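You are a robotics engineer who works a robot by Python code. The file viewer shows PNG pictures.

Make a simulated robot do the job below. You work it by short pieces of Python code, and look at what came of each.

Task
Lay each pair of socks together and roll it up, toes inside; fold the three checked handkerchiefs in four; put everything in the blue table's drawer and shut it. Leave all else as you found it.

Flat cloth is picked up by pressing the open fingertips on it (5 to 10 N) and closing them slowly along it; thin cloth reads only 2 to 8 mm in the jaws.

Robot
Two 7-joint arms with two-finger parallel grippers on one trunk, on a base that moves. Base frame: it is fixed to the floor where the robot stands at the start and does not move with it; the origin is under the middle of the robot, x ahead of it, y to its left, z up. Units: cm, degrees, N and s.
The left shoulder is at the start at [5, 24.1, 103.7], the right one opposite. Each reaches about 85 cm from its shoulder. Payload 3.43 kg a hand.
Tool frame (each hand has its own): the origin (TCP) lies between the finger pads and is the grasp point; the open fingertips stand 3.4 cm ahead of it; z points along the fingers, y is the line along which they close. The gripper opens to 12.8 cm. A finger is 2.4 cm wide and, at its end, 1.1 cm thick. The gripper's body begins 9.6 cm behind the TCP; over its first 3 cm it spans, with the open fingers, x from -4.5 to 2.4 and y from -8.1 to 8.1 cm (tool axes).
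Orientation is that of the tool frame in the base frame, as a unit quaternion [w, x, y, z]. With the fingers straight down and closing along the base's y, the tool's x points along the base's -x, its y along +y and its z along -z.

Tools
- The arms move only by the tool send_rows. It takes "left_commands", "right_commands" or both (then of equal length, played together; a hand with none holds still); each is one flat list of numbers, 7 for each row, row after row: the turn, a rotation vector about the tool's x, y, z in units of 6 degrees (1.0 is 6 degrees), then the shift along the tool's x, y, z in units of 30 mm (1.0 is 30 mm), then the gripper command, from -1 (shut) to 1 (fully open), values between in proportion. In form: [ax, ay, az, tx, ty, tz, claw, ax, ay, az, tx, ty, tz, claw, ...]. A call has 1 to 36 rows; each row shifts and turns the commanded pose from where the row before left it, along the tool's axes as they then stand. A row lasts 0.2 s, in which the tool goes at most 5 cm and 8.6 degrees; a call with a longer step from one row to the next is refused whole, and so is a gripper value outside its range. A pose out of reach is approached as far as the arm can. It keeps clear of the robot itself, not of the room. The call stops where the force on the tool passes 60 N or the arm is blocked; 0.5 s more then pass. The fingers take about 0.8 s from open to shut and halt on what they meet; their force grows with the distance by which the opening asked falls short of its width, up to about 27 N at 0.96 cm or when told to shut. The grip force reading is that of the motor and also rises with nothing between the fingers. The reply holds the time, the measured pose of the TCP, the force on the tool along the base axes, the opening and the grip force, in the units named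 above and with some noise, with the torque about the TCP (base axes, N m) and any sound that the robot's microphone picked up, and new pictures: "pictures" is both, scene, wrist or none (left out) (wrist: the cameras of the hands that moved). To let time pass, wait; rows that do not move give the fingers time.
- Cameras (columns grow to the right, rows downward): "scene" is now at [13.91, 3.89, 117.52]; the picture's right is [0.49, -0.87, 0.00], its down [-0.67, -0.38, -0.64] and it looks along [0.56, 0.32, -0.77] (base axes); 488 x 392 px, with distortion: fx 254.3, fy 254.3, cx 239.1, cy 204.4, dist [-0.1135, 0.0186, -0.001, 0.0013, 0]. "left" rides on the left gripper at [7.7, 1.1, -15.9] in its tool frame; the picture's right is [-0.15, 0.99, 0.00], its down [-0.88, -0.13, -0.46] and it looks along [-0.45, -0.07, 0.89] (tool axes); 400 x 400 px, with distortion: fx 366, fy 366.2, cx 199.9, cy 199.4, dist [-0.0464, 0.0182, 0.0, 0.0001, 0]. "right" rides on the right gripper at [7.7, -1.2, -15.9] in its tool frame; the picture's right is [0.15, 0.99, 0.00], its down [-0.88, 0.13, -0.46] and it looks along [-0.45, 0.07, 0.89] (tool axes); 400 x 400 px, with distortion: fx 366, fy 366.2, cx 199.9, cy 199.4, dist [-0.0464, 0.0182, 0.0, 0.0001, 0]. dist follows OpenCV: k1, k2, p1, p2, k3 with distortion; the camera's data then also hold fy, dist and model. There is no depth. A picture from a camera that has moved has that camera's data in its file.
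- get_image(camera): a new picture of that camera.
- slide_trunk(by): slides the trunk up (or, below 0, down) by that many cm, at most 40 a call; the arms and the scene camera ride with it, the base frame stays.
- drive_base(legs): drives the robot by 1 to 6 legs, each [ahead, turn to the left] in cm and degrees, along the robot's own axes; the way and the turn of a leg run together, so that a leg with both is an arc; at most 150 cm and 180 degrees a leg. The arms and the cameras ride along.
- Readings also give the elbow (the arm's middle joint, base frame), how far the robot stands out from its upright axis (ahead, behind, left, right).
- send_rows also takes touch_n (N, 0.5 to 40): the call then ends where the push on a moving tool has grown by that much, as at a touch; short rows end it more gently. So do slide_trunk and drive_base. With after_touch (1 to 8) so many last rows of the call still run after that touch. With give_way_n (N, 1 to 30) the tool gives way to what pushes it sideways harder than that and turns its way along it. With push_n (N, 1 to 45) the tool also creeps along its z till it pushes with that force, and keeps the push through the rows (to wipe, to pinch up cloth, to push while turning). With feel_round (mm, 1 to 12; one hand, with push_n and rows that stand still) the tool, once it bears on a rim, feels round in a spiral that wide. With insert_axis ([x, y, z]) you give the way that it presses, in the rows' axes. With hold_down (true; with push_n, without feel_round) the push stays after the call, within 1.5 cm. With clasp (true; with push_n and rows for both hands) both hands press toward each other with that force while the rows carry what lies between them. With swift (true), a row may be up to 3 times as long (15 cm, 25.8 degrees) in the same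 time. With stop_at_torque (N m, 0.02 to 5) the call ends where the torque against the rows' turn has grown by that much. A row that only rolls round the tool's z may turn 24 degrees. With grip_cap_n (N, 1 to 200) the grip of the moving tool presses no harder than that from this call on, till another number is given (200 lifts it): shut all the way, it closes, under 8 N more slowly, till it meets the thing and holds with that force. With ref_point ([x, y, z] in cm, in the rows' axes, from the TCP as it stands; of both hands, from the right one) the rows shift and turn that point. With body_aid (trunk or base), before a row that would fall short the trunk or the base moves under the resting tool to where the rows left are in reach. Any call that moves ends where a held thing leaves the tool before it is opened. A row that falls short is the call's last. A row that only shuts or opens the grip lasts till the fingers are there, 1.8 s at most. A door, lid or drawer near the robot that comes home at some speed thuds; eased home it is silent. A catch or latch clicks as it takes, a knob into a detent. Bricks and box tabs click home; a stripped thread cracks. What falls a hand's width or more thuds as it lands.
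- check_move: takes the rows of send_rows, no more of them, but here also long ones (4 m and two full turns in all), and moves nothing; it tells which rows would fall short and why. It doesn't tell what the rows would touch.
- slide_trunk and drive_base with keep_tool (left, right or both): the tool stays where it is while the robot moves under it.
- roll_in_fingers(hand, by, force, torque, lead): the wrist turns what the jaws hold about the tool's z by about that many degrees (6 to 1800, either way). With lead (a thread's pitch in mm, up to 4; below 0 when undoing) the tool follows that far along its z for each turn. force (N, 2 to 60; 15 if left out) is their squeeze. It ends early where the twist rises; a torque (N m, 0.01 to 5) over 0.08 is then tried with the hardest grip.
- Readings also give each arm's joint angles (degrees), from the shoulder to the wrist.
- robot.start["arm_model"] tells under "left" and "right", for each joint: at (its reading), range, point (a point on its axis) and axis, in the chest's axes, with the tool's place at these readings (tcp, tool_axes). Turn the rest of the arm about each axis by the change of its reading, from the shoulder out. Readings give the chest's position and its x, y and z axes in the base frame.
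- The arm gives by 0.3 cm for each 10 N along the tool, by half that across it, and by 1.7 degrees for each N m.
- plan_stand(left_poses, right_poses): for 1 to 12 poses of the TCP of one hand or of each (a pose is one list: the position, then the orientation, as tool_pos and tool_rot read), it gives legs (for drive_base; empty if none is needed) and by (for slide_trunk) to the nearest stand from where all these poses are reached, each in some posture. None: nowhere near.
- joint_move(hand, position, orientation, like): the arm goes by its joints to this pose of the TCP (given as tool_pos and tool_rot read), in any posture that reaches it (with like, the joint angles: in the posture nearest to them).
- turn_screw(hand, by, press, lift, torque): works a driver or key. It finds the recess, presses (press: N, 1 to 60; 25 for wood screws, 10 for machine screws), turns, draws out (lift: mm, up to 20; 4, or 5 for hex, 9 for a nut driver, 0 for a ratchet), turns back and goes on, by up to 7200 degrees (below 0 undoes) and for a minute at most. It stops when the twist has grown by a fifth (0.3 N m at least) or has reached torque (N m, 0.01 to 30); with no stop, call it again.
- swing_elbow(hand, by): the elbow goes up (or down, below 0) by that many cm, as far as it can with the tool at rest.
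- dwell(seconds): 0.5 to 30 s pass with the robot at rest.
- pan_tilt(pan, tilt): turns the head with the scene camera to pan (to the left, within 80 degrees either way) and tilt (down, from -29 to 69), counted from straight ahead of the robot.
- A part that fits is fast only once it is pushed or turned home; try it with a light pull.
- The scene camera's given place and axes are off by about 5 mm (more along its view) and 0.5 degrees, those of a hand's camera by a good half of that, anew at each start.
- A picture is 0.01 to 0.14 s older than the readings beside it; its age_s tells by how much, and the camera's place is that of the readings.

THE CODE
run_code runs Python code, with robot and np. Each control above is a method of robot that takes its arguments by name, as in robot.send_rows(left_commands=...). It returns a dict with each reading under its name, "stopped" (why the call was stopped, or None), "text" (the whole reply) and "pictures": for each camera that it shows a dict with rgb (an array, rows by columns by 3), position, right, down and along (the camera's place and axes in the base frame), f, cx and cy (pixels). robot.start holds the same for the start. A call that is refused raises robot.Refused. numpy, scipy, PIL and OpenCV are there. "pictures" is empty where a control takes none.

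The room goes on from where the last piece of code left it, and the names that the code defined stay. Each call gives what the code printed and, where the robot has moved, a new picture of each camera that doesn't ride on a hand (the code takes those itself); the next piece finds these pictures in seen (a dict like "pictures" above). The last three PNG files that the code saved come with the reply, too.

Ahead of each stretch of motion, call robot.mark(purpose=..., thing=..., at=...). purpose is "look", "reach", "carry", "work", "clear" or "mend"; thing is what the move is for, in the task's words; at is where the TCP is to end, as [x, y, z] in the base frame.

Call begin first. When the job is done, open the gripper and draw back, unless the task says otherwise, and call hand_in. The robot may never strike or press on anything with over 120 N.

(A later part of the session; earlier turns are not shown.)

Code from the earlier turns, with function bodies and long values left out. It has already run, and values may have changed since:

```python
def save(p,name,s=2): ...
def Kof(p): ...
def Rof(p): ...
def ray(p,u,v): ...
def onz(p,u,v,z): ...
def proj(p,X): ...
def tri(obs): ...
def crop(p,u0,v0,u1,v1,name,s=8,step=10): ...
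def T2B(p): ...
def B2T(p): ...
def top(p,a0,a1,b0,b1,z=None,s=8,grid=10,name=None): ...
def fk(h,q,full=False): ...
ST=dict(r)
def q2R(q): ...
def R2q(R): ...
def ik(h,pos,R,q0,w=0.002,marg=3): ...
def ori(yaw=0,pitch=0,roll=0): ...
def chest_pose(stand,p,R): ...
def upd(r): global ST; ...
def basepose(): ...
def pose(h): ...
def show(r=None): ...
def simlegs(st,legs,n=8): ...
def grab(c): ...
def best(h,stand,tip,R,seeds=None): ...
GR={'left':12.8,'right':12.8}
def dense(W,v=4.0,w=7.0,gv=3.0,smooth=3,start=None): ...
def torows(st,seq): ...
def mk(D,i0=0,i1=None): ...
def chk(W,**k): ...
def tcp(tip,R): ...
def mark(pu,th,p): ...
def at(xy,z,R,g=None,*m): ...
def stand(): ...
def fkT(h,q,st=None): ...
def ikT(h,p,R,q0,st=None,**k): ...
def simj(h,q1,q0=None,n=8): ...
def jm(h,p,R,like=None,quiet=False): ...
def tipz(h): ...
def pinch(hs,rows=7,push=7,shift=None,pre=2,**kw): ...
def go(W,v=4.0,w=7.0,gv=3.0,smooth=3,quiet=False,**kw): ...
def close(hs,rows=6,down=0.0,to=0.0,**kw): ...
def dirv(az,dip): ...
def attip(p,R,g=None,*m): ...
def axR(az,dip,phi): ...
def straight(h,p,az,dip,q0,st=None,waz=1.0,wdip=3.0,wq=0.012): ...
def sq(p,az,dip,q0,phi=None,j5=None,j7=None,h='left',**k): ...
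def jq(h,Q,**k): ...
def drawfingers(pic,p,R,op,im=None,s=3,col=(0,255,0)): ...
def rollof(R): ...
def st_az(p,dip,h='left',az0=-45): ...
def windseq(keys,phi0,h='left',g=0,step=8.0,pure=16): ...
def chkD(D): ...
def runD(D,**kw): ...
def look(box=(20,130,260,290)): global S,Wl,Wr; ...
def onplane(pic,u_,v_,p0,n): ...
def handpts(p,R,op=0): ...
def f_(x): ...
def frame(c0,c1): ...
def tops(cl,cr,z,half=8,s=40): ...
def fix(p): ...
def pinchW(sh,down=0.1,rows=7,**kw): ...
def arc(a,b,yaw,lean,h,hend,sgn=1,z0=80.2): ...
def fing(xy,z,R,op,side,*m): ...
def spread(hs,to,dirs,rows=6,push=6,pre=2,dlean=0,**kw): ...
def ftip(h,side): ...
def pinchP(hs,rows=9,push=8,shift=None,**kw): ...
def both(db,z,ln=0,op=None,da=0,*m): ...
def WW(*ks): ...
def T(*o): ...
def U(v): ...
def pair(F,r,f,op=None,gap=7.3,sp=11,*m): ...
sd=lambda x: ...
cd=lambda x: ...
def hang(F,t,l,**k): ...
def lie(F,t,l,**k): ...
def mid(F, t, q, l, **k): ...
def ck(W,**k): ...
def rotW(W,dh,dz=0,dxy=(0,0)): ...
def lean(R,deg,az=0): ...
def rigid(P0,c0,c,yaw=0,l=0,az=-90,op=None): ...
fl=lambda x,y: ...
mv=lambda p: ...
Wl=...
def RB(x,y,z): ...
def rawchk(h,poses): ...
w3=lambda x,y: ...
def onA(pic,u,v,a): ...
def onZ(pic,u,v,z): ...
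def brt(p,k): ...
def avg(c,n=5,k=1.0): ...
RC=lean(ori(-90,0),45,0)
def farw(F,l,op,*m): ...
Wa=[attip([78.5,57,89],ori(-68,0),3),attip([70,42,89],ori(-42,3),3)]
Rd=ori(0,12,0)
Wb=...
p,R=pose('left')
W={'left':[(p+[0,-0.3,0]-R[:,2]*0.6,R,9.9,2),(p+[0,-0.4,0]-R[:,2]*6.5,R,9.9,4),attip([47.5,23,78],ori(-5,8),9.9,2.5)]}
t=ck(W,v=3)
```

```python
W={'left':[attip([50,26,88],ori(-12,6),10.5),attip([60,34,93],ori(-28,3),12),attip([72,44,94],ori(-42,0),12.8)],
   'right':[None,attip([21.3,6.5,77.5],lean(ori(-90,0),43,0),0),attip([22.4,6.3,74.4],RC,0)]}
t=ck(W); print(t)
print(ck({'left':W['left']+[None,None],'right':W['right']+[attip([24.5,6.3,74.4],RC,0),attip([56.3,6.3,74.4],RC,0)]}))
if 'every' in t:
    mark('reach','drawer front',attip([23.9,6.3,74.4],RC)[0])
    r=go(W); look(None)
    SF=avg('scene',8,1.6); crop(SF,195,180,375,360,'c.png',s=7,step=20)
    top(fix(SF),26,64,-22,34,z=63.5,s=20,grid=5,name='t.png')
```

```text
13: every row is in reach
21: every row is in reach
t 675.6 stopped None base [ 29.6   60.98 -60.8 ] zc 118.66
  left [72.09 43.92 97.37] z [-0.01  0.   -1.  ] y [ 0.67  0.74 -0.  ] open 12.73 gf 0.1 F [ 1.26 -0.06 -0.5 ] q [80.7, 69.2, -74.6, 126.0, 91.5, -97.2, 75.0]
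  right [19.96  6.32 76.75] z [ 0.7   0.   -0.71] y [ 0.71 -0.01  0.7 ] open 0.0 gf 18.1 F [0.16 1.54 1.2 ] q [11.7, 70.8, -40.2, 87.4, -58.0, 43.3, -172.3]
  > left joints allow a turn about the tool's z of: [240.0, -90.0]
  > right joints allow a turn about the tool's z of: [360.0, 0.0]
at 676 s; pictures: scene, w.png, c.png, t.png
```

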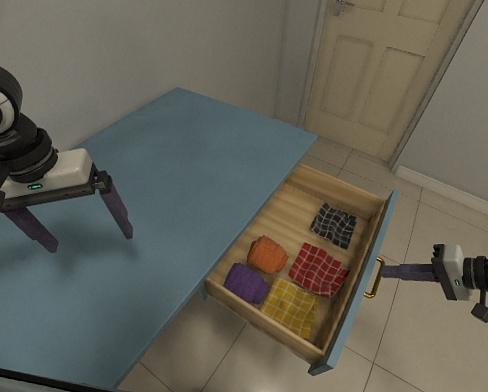

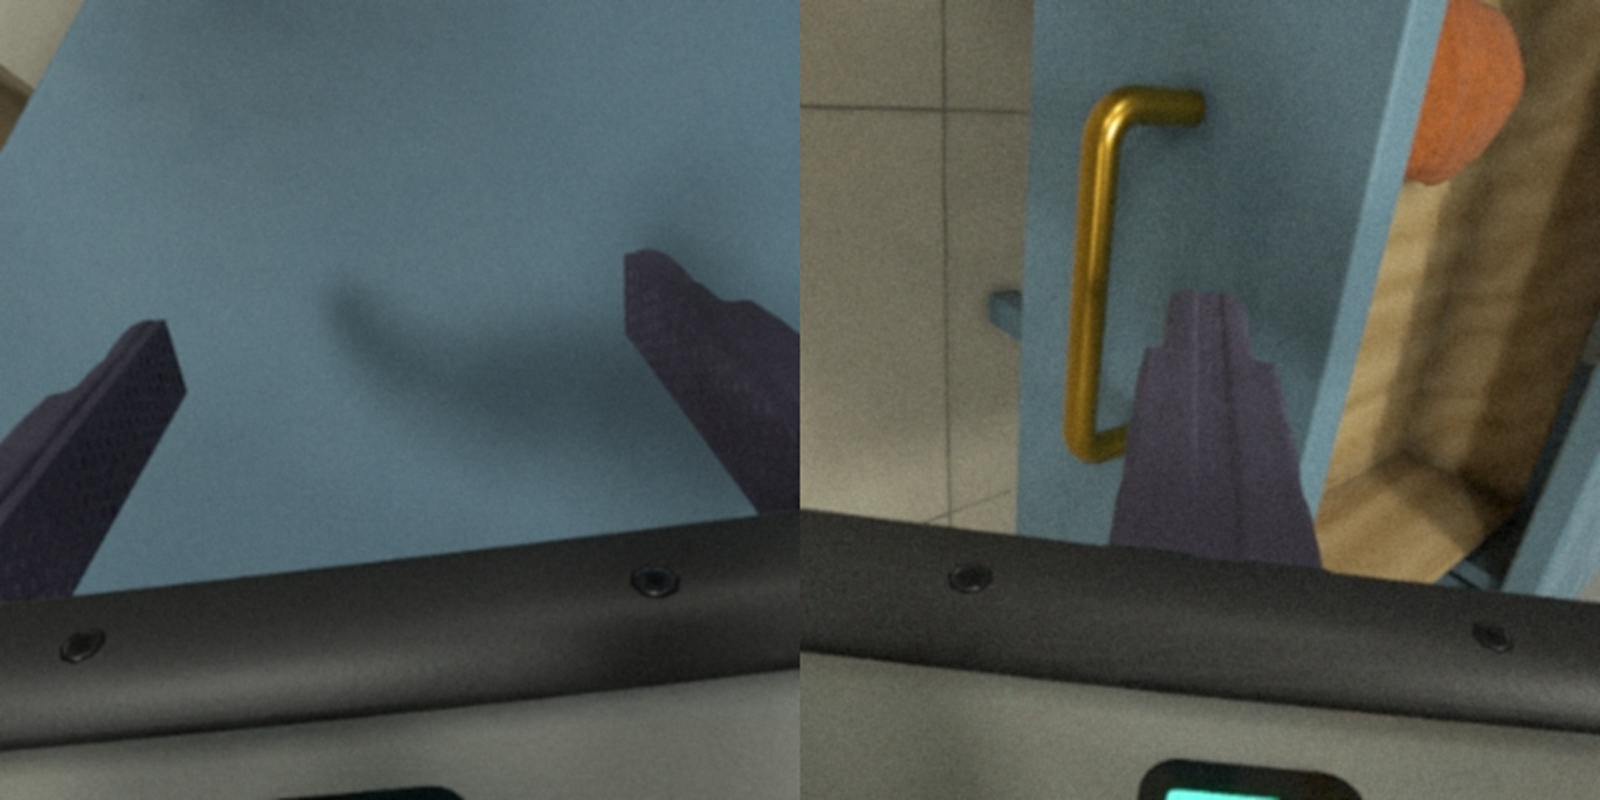

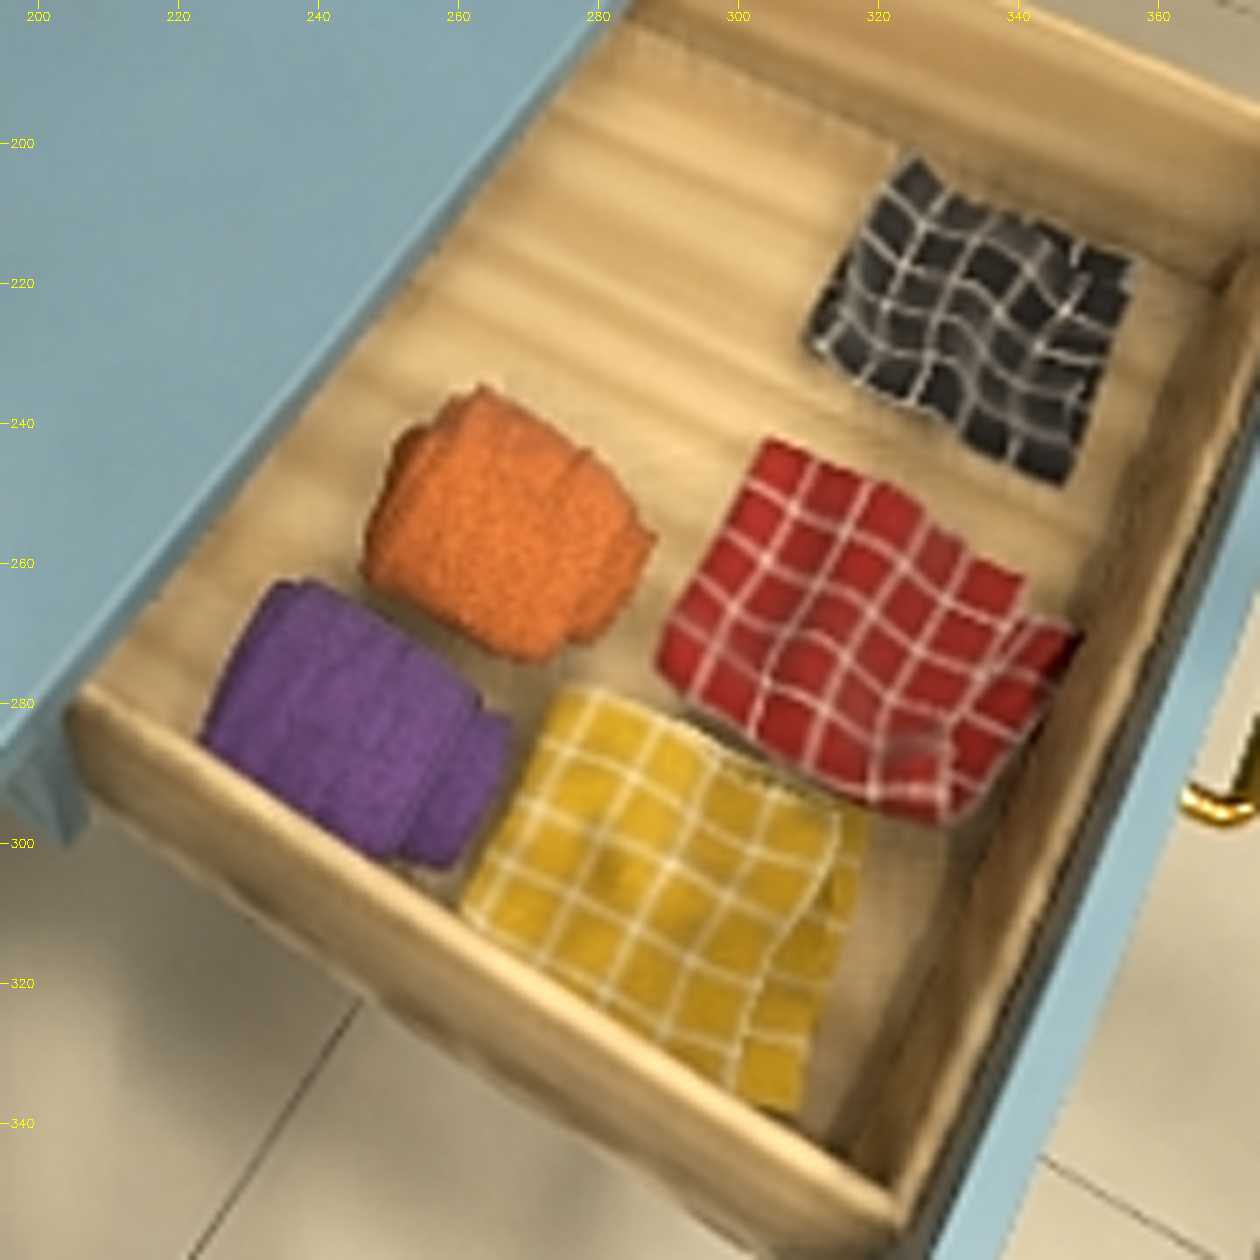

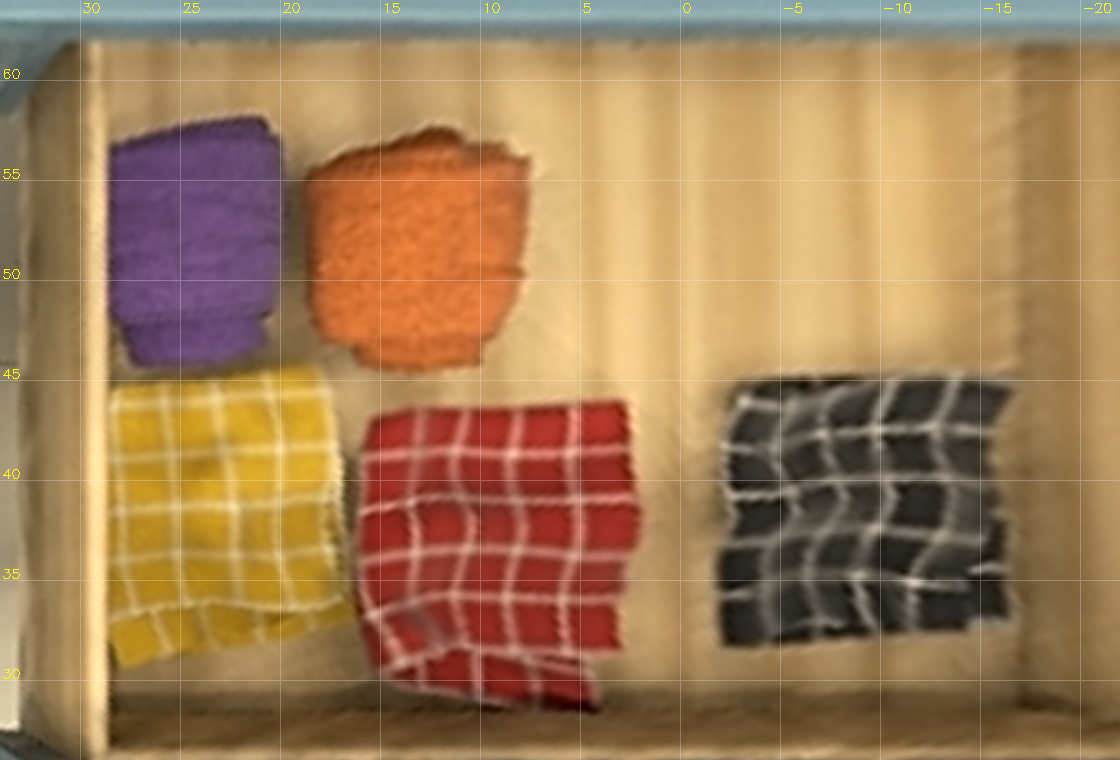

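```python
Rq=ori(-92,0)
W={'right':[attip([21.5,7,80.5],lean(ori(-90,0),36,0),2),attip([27,9,84],lean(ori(-90,0),20,0),5),attip([35.5,11.3,80],lean(Rq,3,0),7.8),attip([36.9,11.6,70],Rq,7.8)]}
t=ck(W); print(t)
print(ck({'right':W['right']+[attip([36.9,11.6,62.2],Rq,7.8)]}))
if 'every' in t:
    mark('mend','red handkerchief',[36.9,11.8,65.7])
    r=go(W); R3=avg('right',5,1.9); save(R3['rgb'],'r.png',2)
    top(R3,26,48,-3,19,z=62.6,s=40,grid=2,name='t.png')
```

```text
12: every row is in reach
14: every row is in reach
t 678.5 stopped None base [ 29.6   60.98 -60.8 ] zc 118.66
  left [72.07 43.89 97.37] z [-0.  0. -1.] y [ 0.67  0.74 -0.  ] open 12.73 gf 0.1 F [ 0.93  0.18 -0.3 ] q [80.7, 69.0, -74.7, 126.0, 91.5, -97.3, 75.2]
  right [36.87 11.6  73.4 ] z [ 0. -0. -1.] y [ 1.   -0.04  0.  ] open 7.8 gf 0.0 F [-0.43  0.27  1.7 ] q [46.7, 31.8, -66.3, 85.9, -125.7, 85.3, -100.9]
  > right joints allow a turn about the tool's z of: [300.0, -80.0]
at 679 s; pictures: scene, r.png, t.png
```

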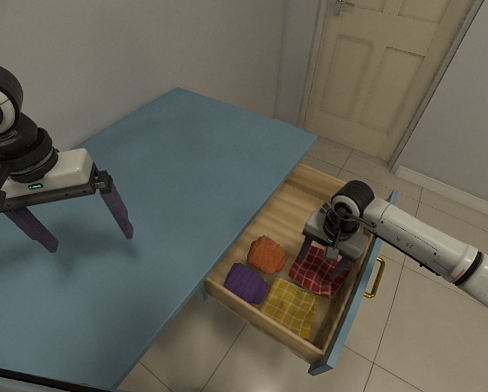

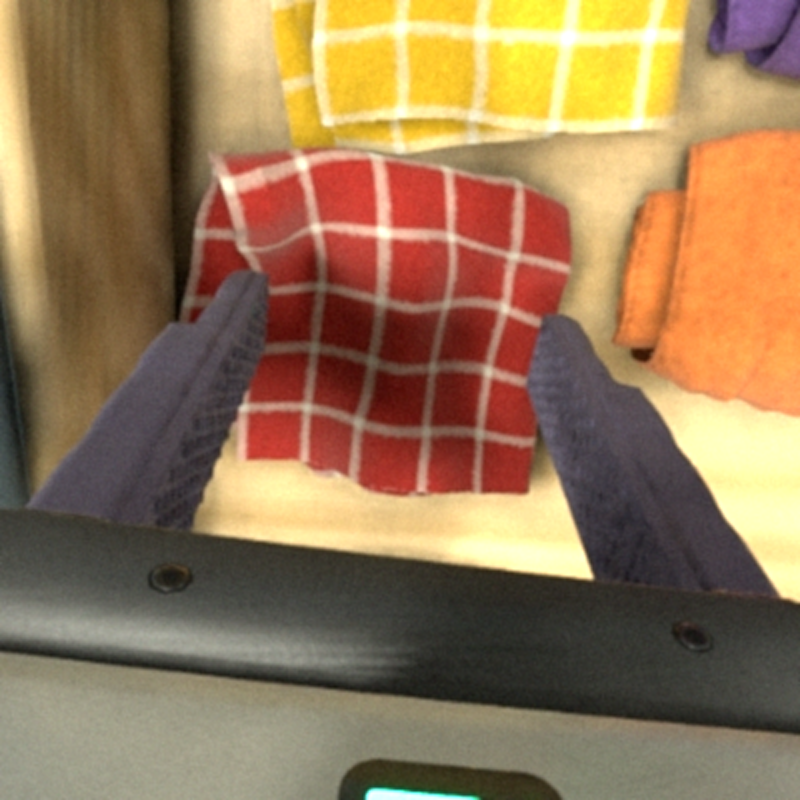

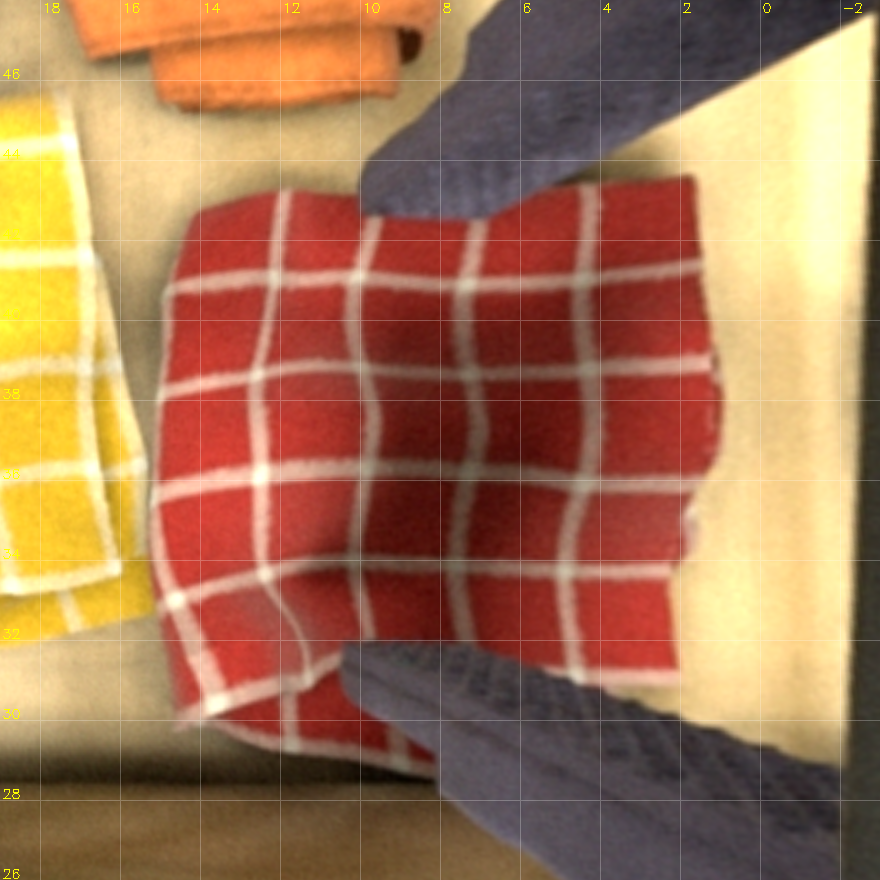

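```python
W={'right':[attip([36.9,12.0,63.3],Rq,7.8),attip([36.9,12.0,62.35],Rq,7.8,1.5)]}
r=go(W,v=3,quiet=True)
if not r['bad']:
    r=pinchP(['right'],rows=9,push=9,shift={'right':np.array([0.5,0.8])})
print(tipz('right'))
Wr=grab('right'); crop(brt(Wr,1.9),20,40,340,290,'c.png',s=4,step=20)
top(brt(Wr,1.9),26,48,-1,21,z=62.3,s=40,grid=2,name='t.png')
```

```text
t 683.5 stopped None base [ 29.6   60.98 -60.8 ] zc 118.68
  left [72.06 43.97 97.39] z [-0.  0. -1.] y [ 0.67  0.74 -0.  ] open 12.73 gf 0.0 F [ 0.65 -0.25 -0.2 ] q [80.7, 69.0, -74.7, 126.0, 91.4, -97.3, 75.2]
  right [37.75 12.65 65.95] z [ 0.01 -0.   -1.  ] y [ 1.   -0.03  0.01] open 0.72 gf 24.9 F [ 2.31  0.72 14.  ] q [42.8, 26.4, -70.1, 74.4, -129.3, 75.1, -103.4]
  > right joints allow a turn about the tool's z of: [300.0, -70.0]
62.547122535370505
at 684 s; pictures: scene, c.png, t.png
```

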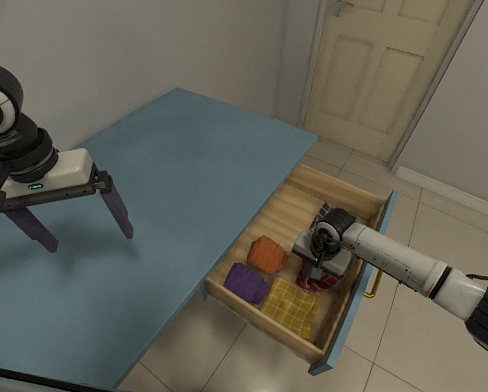

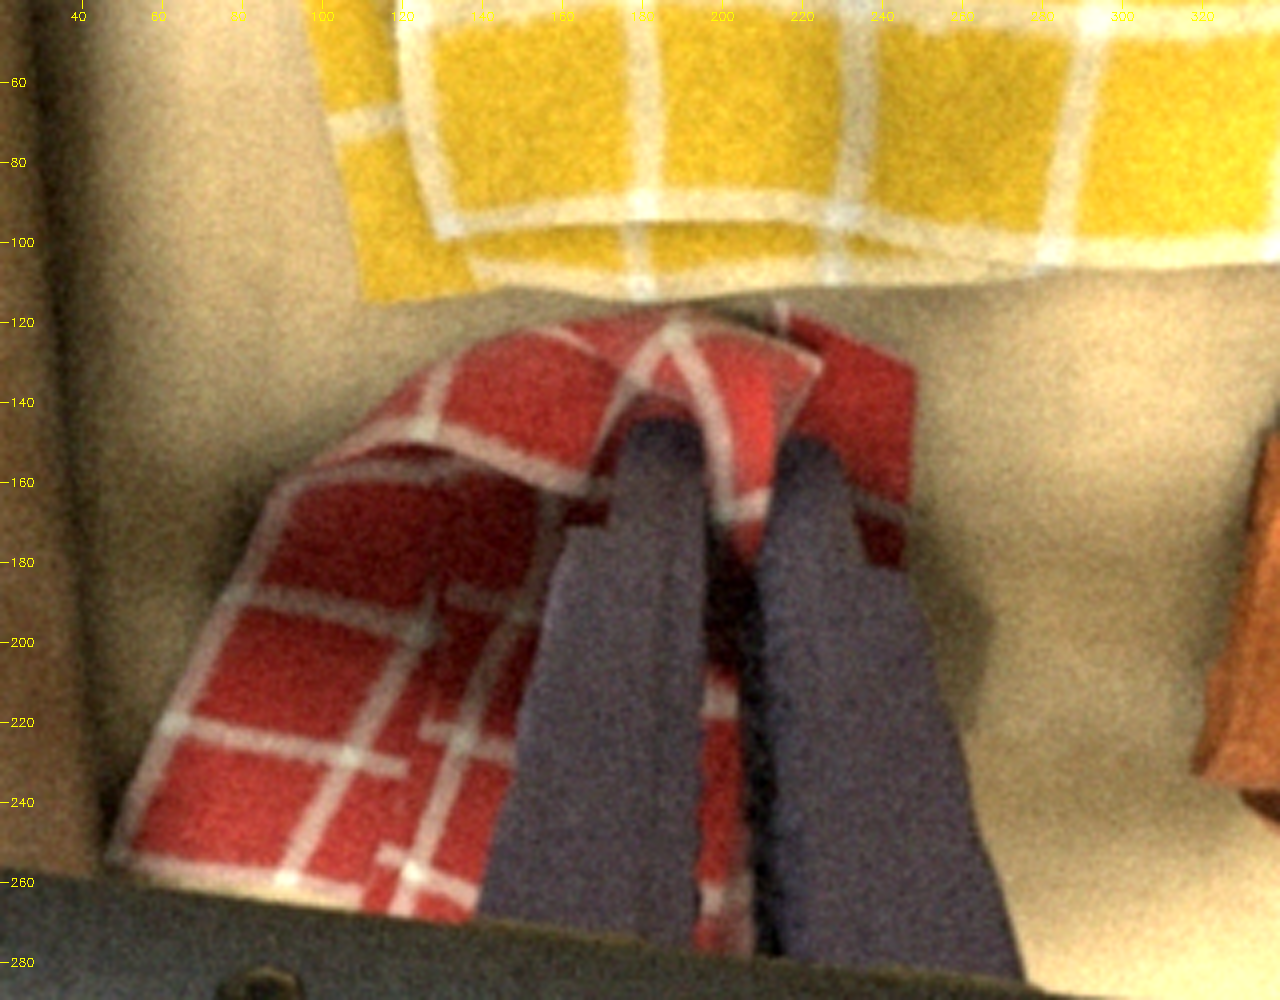

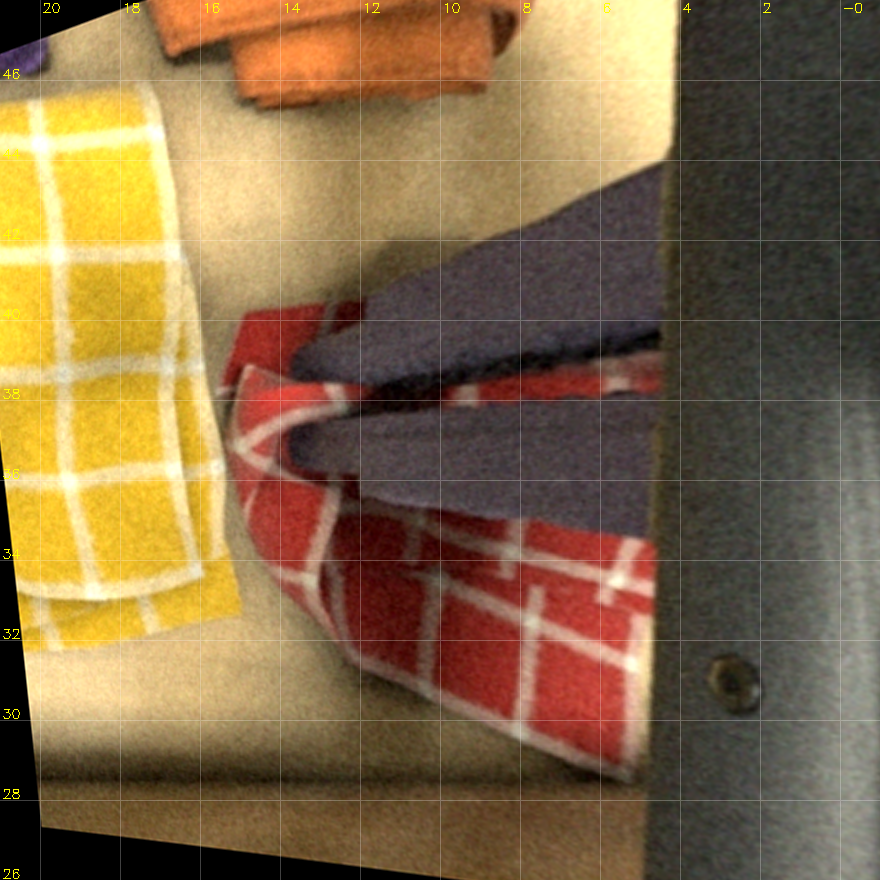

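```python
p,R=pose('right')
W={'right':[(p+[0.3,-0.5,3],R,0,2),(p+[0.5,-4,9],R,0),(p+[0.3,-8,13],R,0)]}
r=go(W,v=2.0)
Wr=avg('right',3,1.9); crop(Wr,20,40,340,290,'c.png',s=4,step=20)
S0=avg('scene',4,1.7); crop(S0,270,200,380,310,'c2.png',s=9,step=10)
```

```text
t 686.1 stopped None base [ 29.6   60.98 -60.8 ] zc 118.67
  left [72.08 43.9  97.35] z [-0.  0. -1.] y [ 0.67  0.74 -0.  ] open 12.73 gf 0.0 F [ 0.89  0.09 -0.3 ] q [80.7, 69.1, -74.7, 126.0, 91.4, -97.3, 75.1]
  right [37.83  4.79 78.28] z [-0.  0. -1.] y [ 1.   -0.03 -0.  ] open 0.52 gf 18.8 F [ 1.31  0.89 -1.6 ] q [56.6, 29.3, -65.5, 73.7, -119.3, 88.0, -110.3]
  > right joints allow a turn about the tool's z of: [300.0, -60.0]
at 687 s; pictures: scene, c.png, c2.png
```

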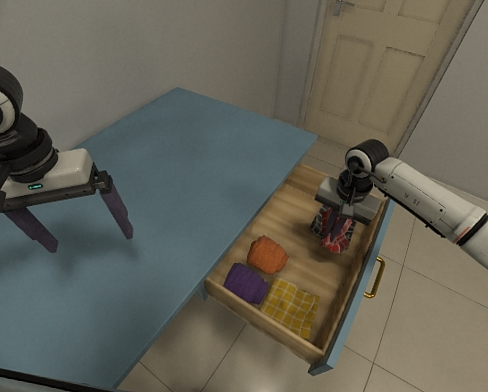

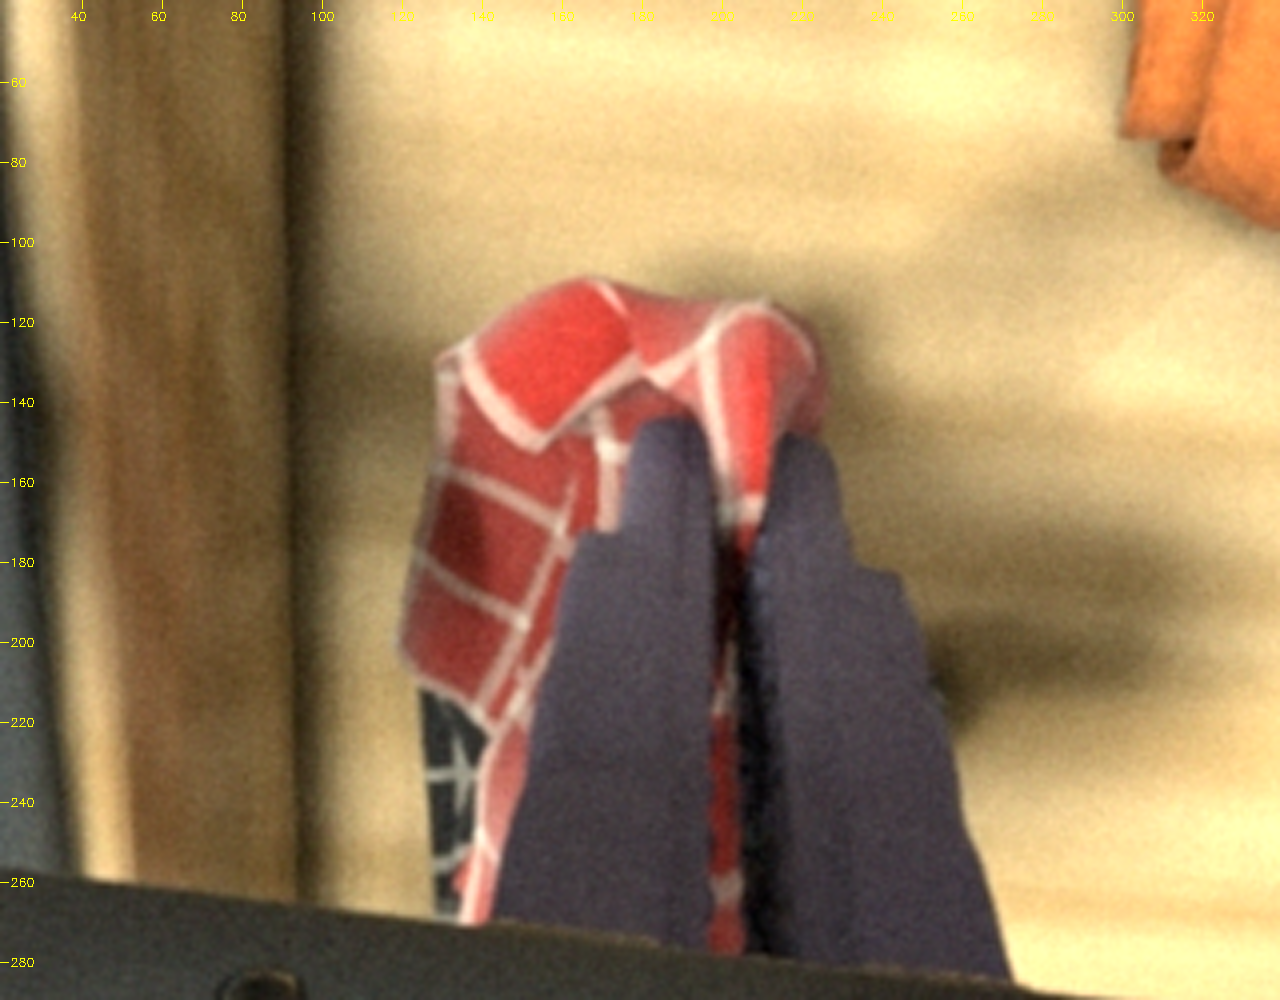

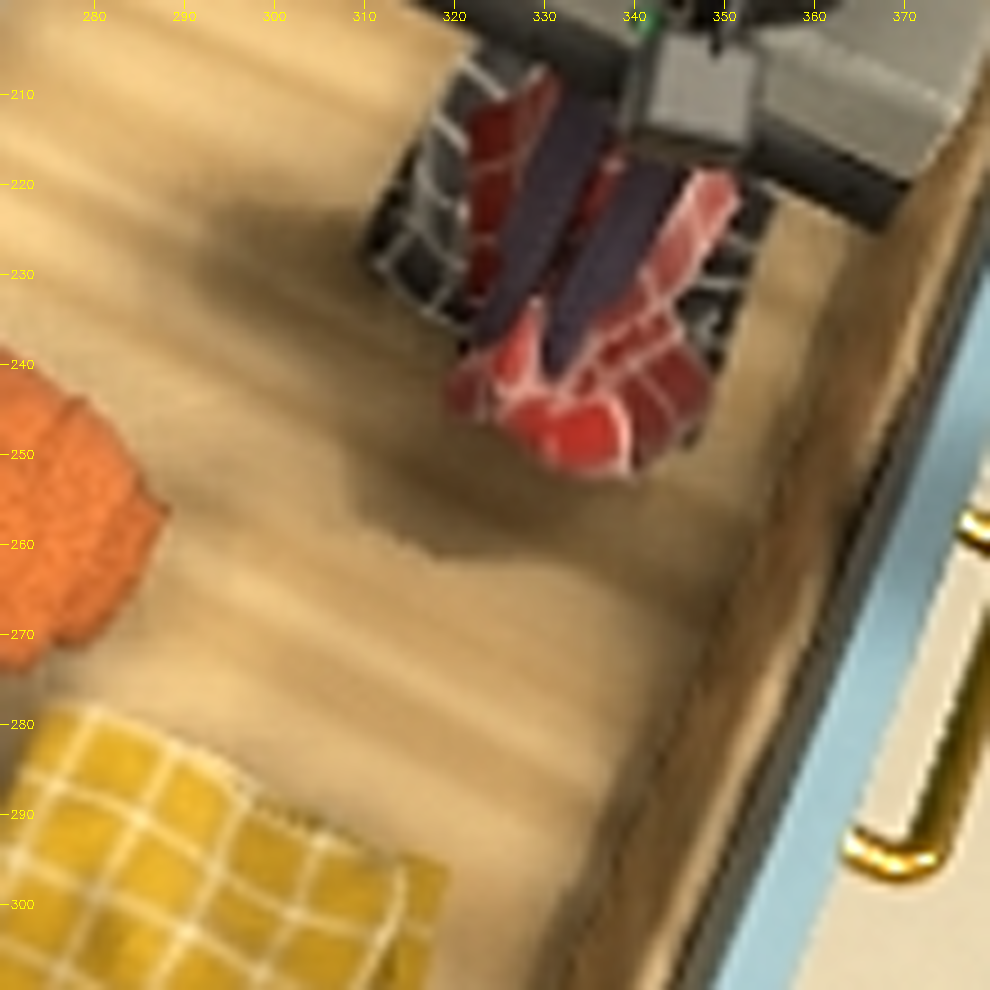

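```python
Rq2=lean(ori(-90,0),1.0,180)
W={'right':[attip([37.4,8,71.5],Rq,0),attip([37.3,10.3,67],Rq2,0,3.5),attip([37.2,11.8,64],Rq2,0,3)]}
r=go(W,v=2.0,quiet=True)
Wr=grab('right'); crop(brt(Wr,1.9),20,40,340,290,'c2.png',s=4,step=20)
r=go({'right':[attip([37.2,12.0,62.0],Rq2,0)]},v=0.6,smooth=1,touch_n=5,quiet=True); print(tipz('right'))
Wr=avg('right',3,1.9); crop(Wr,20,40,340,290,'c.png',s=4,step=20)
top(Wr,26,48,-1,21,z=62.3,s=40,grid=2,name='t.png')
```

```text
t 690.6 stopped stopped in row 4 (right hand): the force on the tool changed by as much as was asked; the commanded pose now lies on the row's line, as far along as the tool got base [ 29.6   60.98 -60.8 ] zc 118.59
  left [72.07 43.94 97.35] z [-0.  0. -1.] y [ 0.67  0.74 -0.  ] open 12.73 gf 0.0 F [ 1.36 -0.09 -0.2 ] q [80.8, 69.1, -74.6, 126.0, 91.5, -97.4, 75.1]
  right [37.34 12.01 66.28] z [-0.02  0.01 -1.  ] y [ 1.    0.01 -0.02] open 0.52 gf 19.2 F [ 0.67 -1.33  0.9 ] q [44.7, 26.4, -71.4, 73.3, -127.4, 76.2, -105.9]
  > right joints allow a turn about the tool's z of: [300.0, -70.0]
  > stopped in row 4 (right hand): the force on the tool changed by as much as was asked; the commanded pose now lies on the row's line, as far along as the tool got
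62.874581616599
at 691 s; pictures: scene, c2.png, c.png, t.png
```

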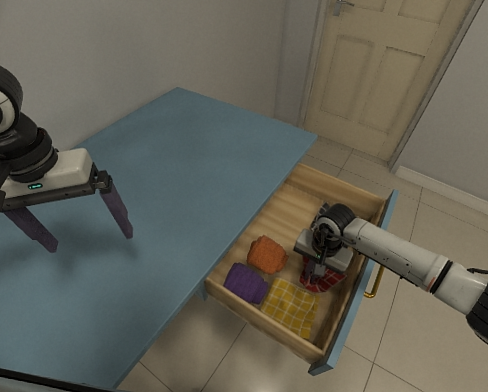

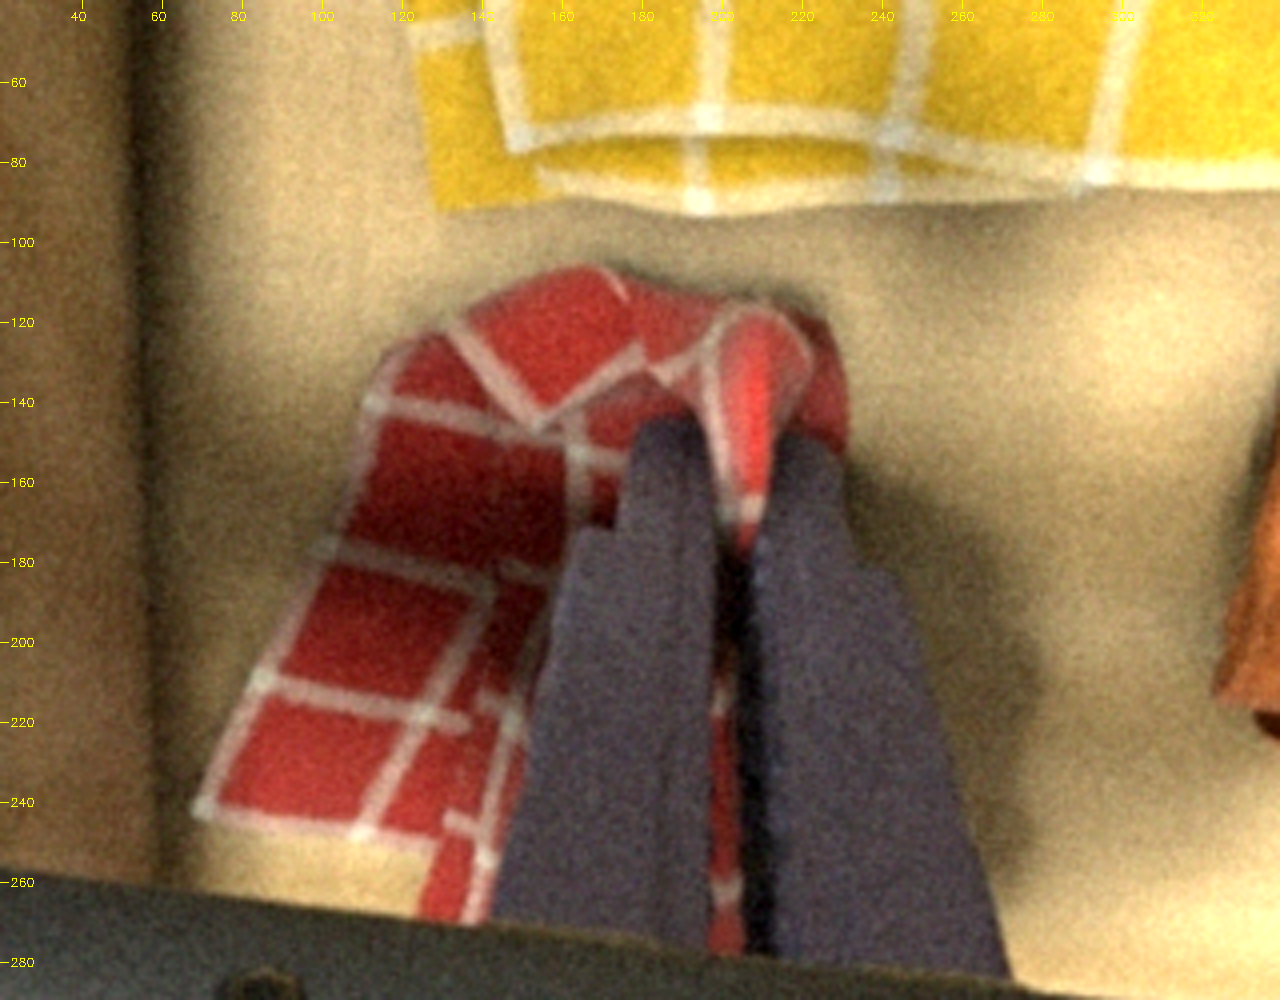

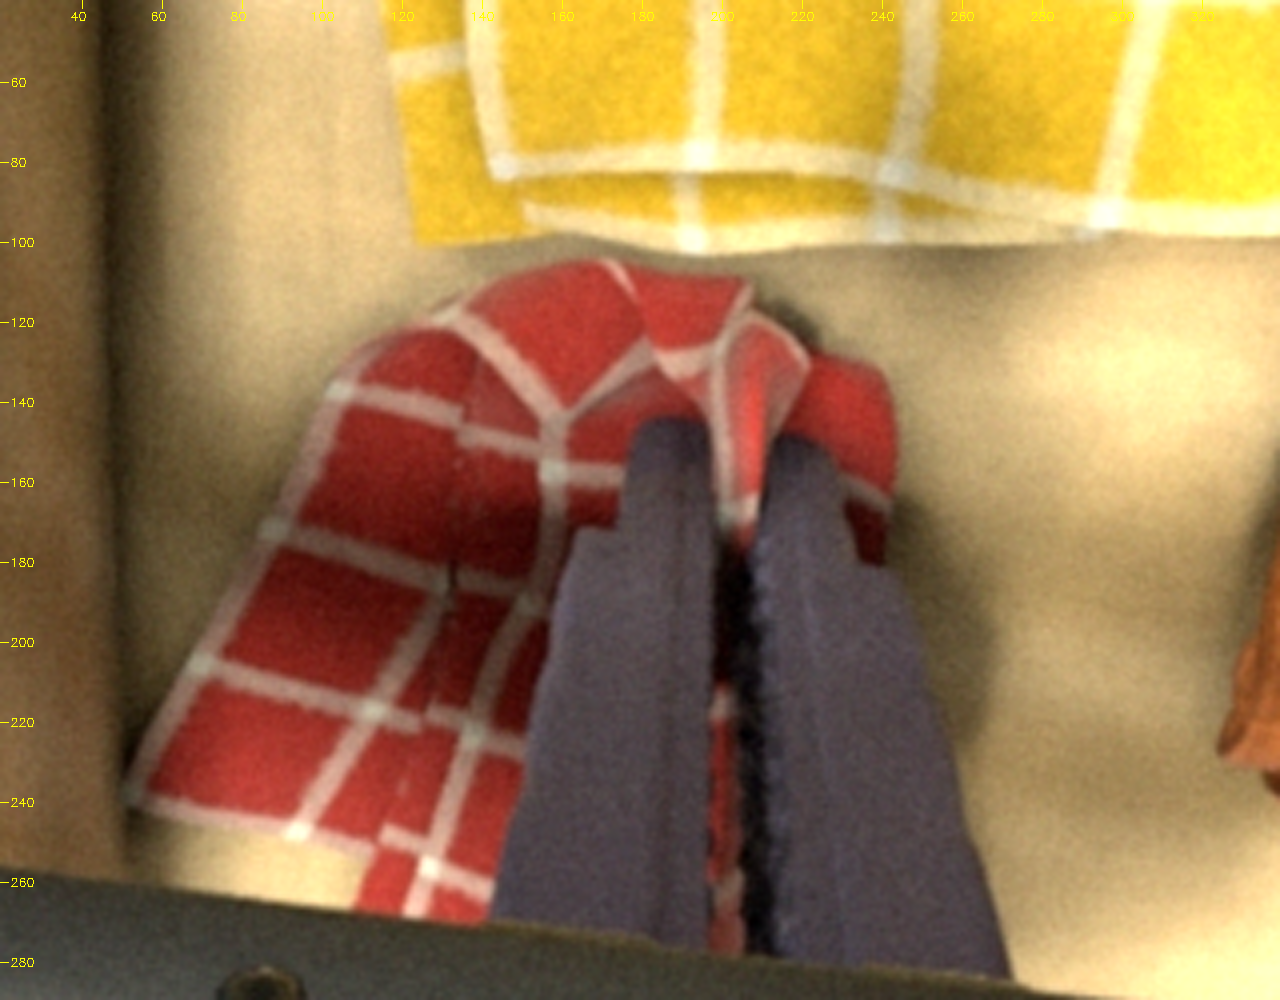

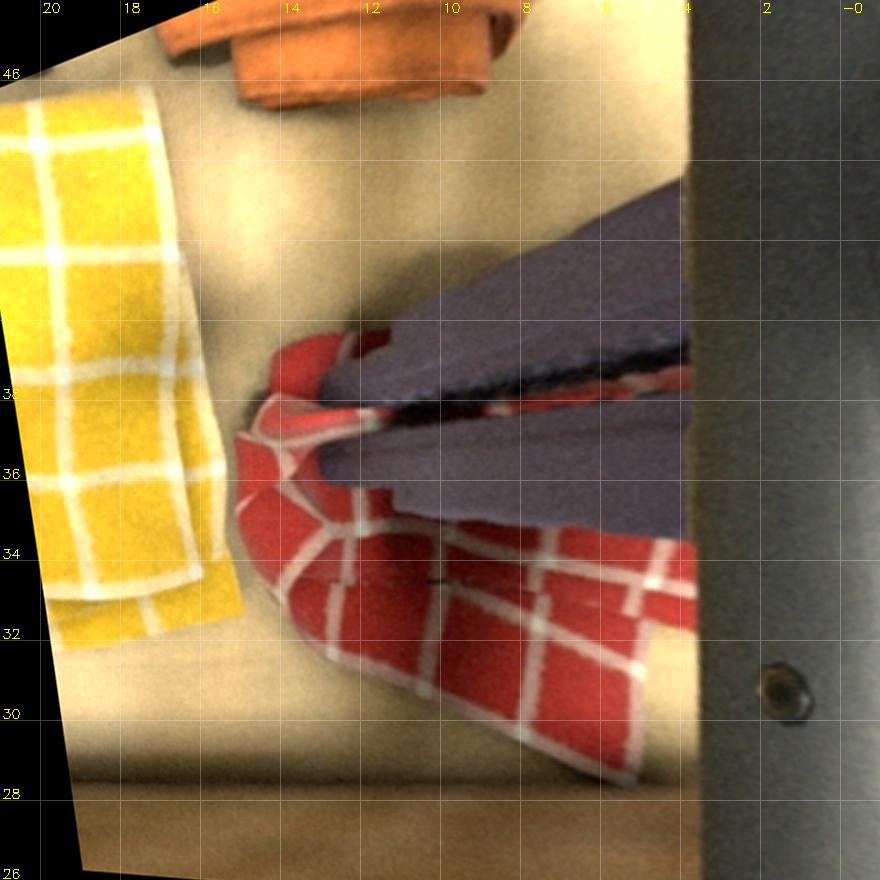

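```python
R=pose('right')[1]; cmd=[0,0,0,0,0,0,-1]*4
o=ST['right_opening']
for (o1,sh,n) in ((4.8,np.array([0.45,0.35,0]),4),(8.0,np.array([-1.6,0.1,0]),5)):
    s=R.T@sh/3/n
    for i in range(n): cmd+=[0,0,0,*s,(o+(o1-o)*(i+1)/n)/6.4-1]
    o=o1
r=upd(robot.send_rows(right_commands=[float(x) for x in cmd],push_n=9)); GR['right']=8.0; show(r)
print(ftip('right',1),ftip('right',-1),B2T(ST['right_torque']))
Wr=avg('right',3,1.9); crop(Wr,10,40,370,290,'c.png',s=3,step=20)
top(Wr,26,48,-1,21,z=62.4,s=40,grid=2,name='t.png')
```

```text
t 693.6 stopped None base [ 29.6   60.98 -60.8 ] zc 118.6
  left [72.08 43.95 97.35] z [-0.  0. -1.] y [ 0.67  0.74 -0.  ] open 12.73 gf 0.0 F [ 0.37 -0.14 -0.3 ] q [80.7, 69.1, -74.6, 126.0, 91.5, -97.4, 75.1]
  right [36.41 12.34 65.66] z [-0.01  0.   -1.  ] y [ 1.    0.01 -0.01] open 7.97 gf 0.1 F [2.93 0.38 7.4 ] q [43.6, 28.0, -71.8, 74.8, -127.8, 74.9, -105.6]
  > right joints allow a turn about the tool's z of: [300.0, -70.0]
[40.76 12.37 62.21] [31.99 12.32 62.31] [-0.11 -0.01  0.08]
at 694 s; pictures: scene, c.png, t.png
```

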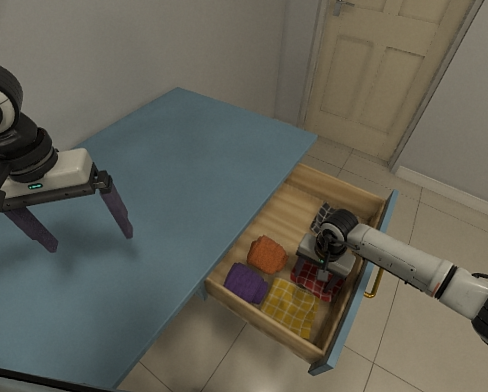

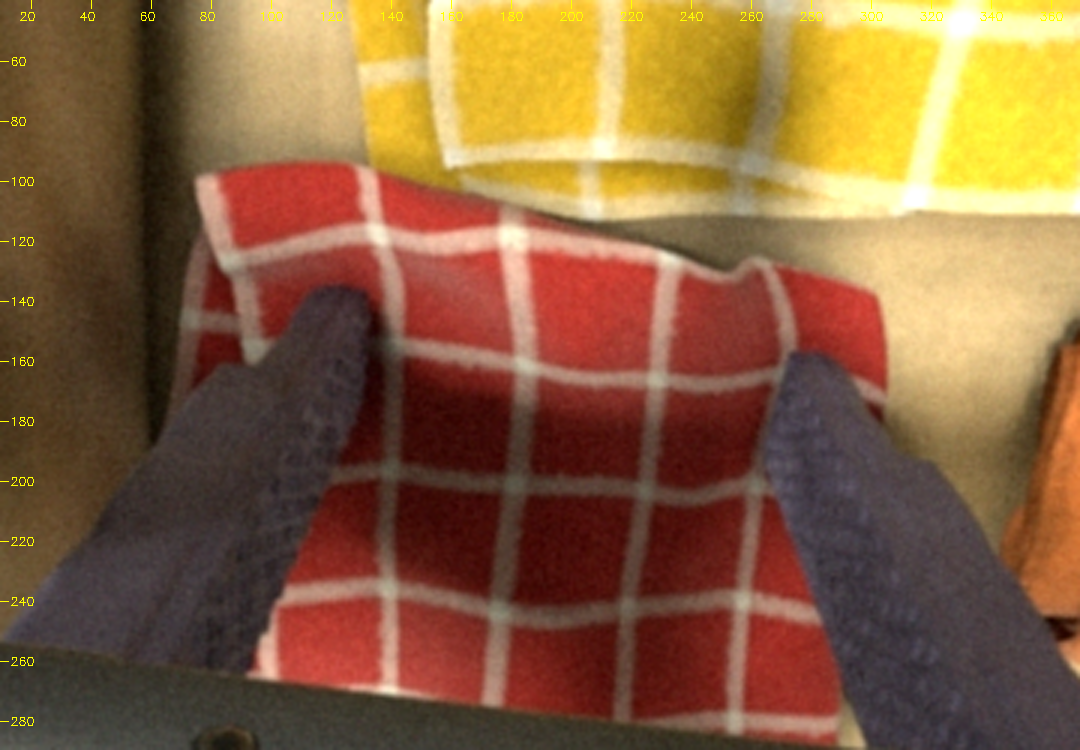

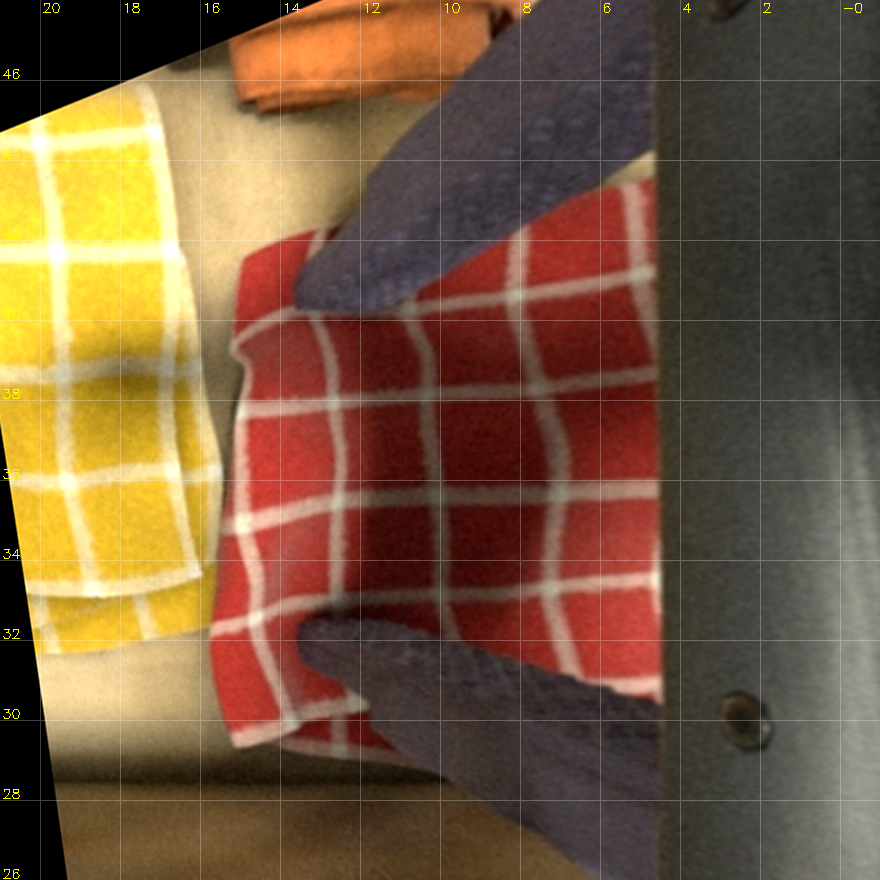

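```python
p,R=pose('right')
W={'right':[(p+[0,0,2],R,8.0,1.5),attip([37.5,6,73],ori(-92,0),10)]}
r=go(W,v=3,quiet=True)
R4=avg('right',6,1.9); save(R4['rgb'],'r.png',2)
top(R4,26,48,-3,19,z=62.6,s=40,grid=2,name='t.png')
S0=avg('scene',6,1.7); crop(S0,280,225,370,310,'c2.png',s=11,step=10)
```

```text
at 696 s; pictures: scene, r.png, t.png, c2.png
```

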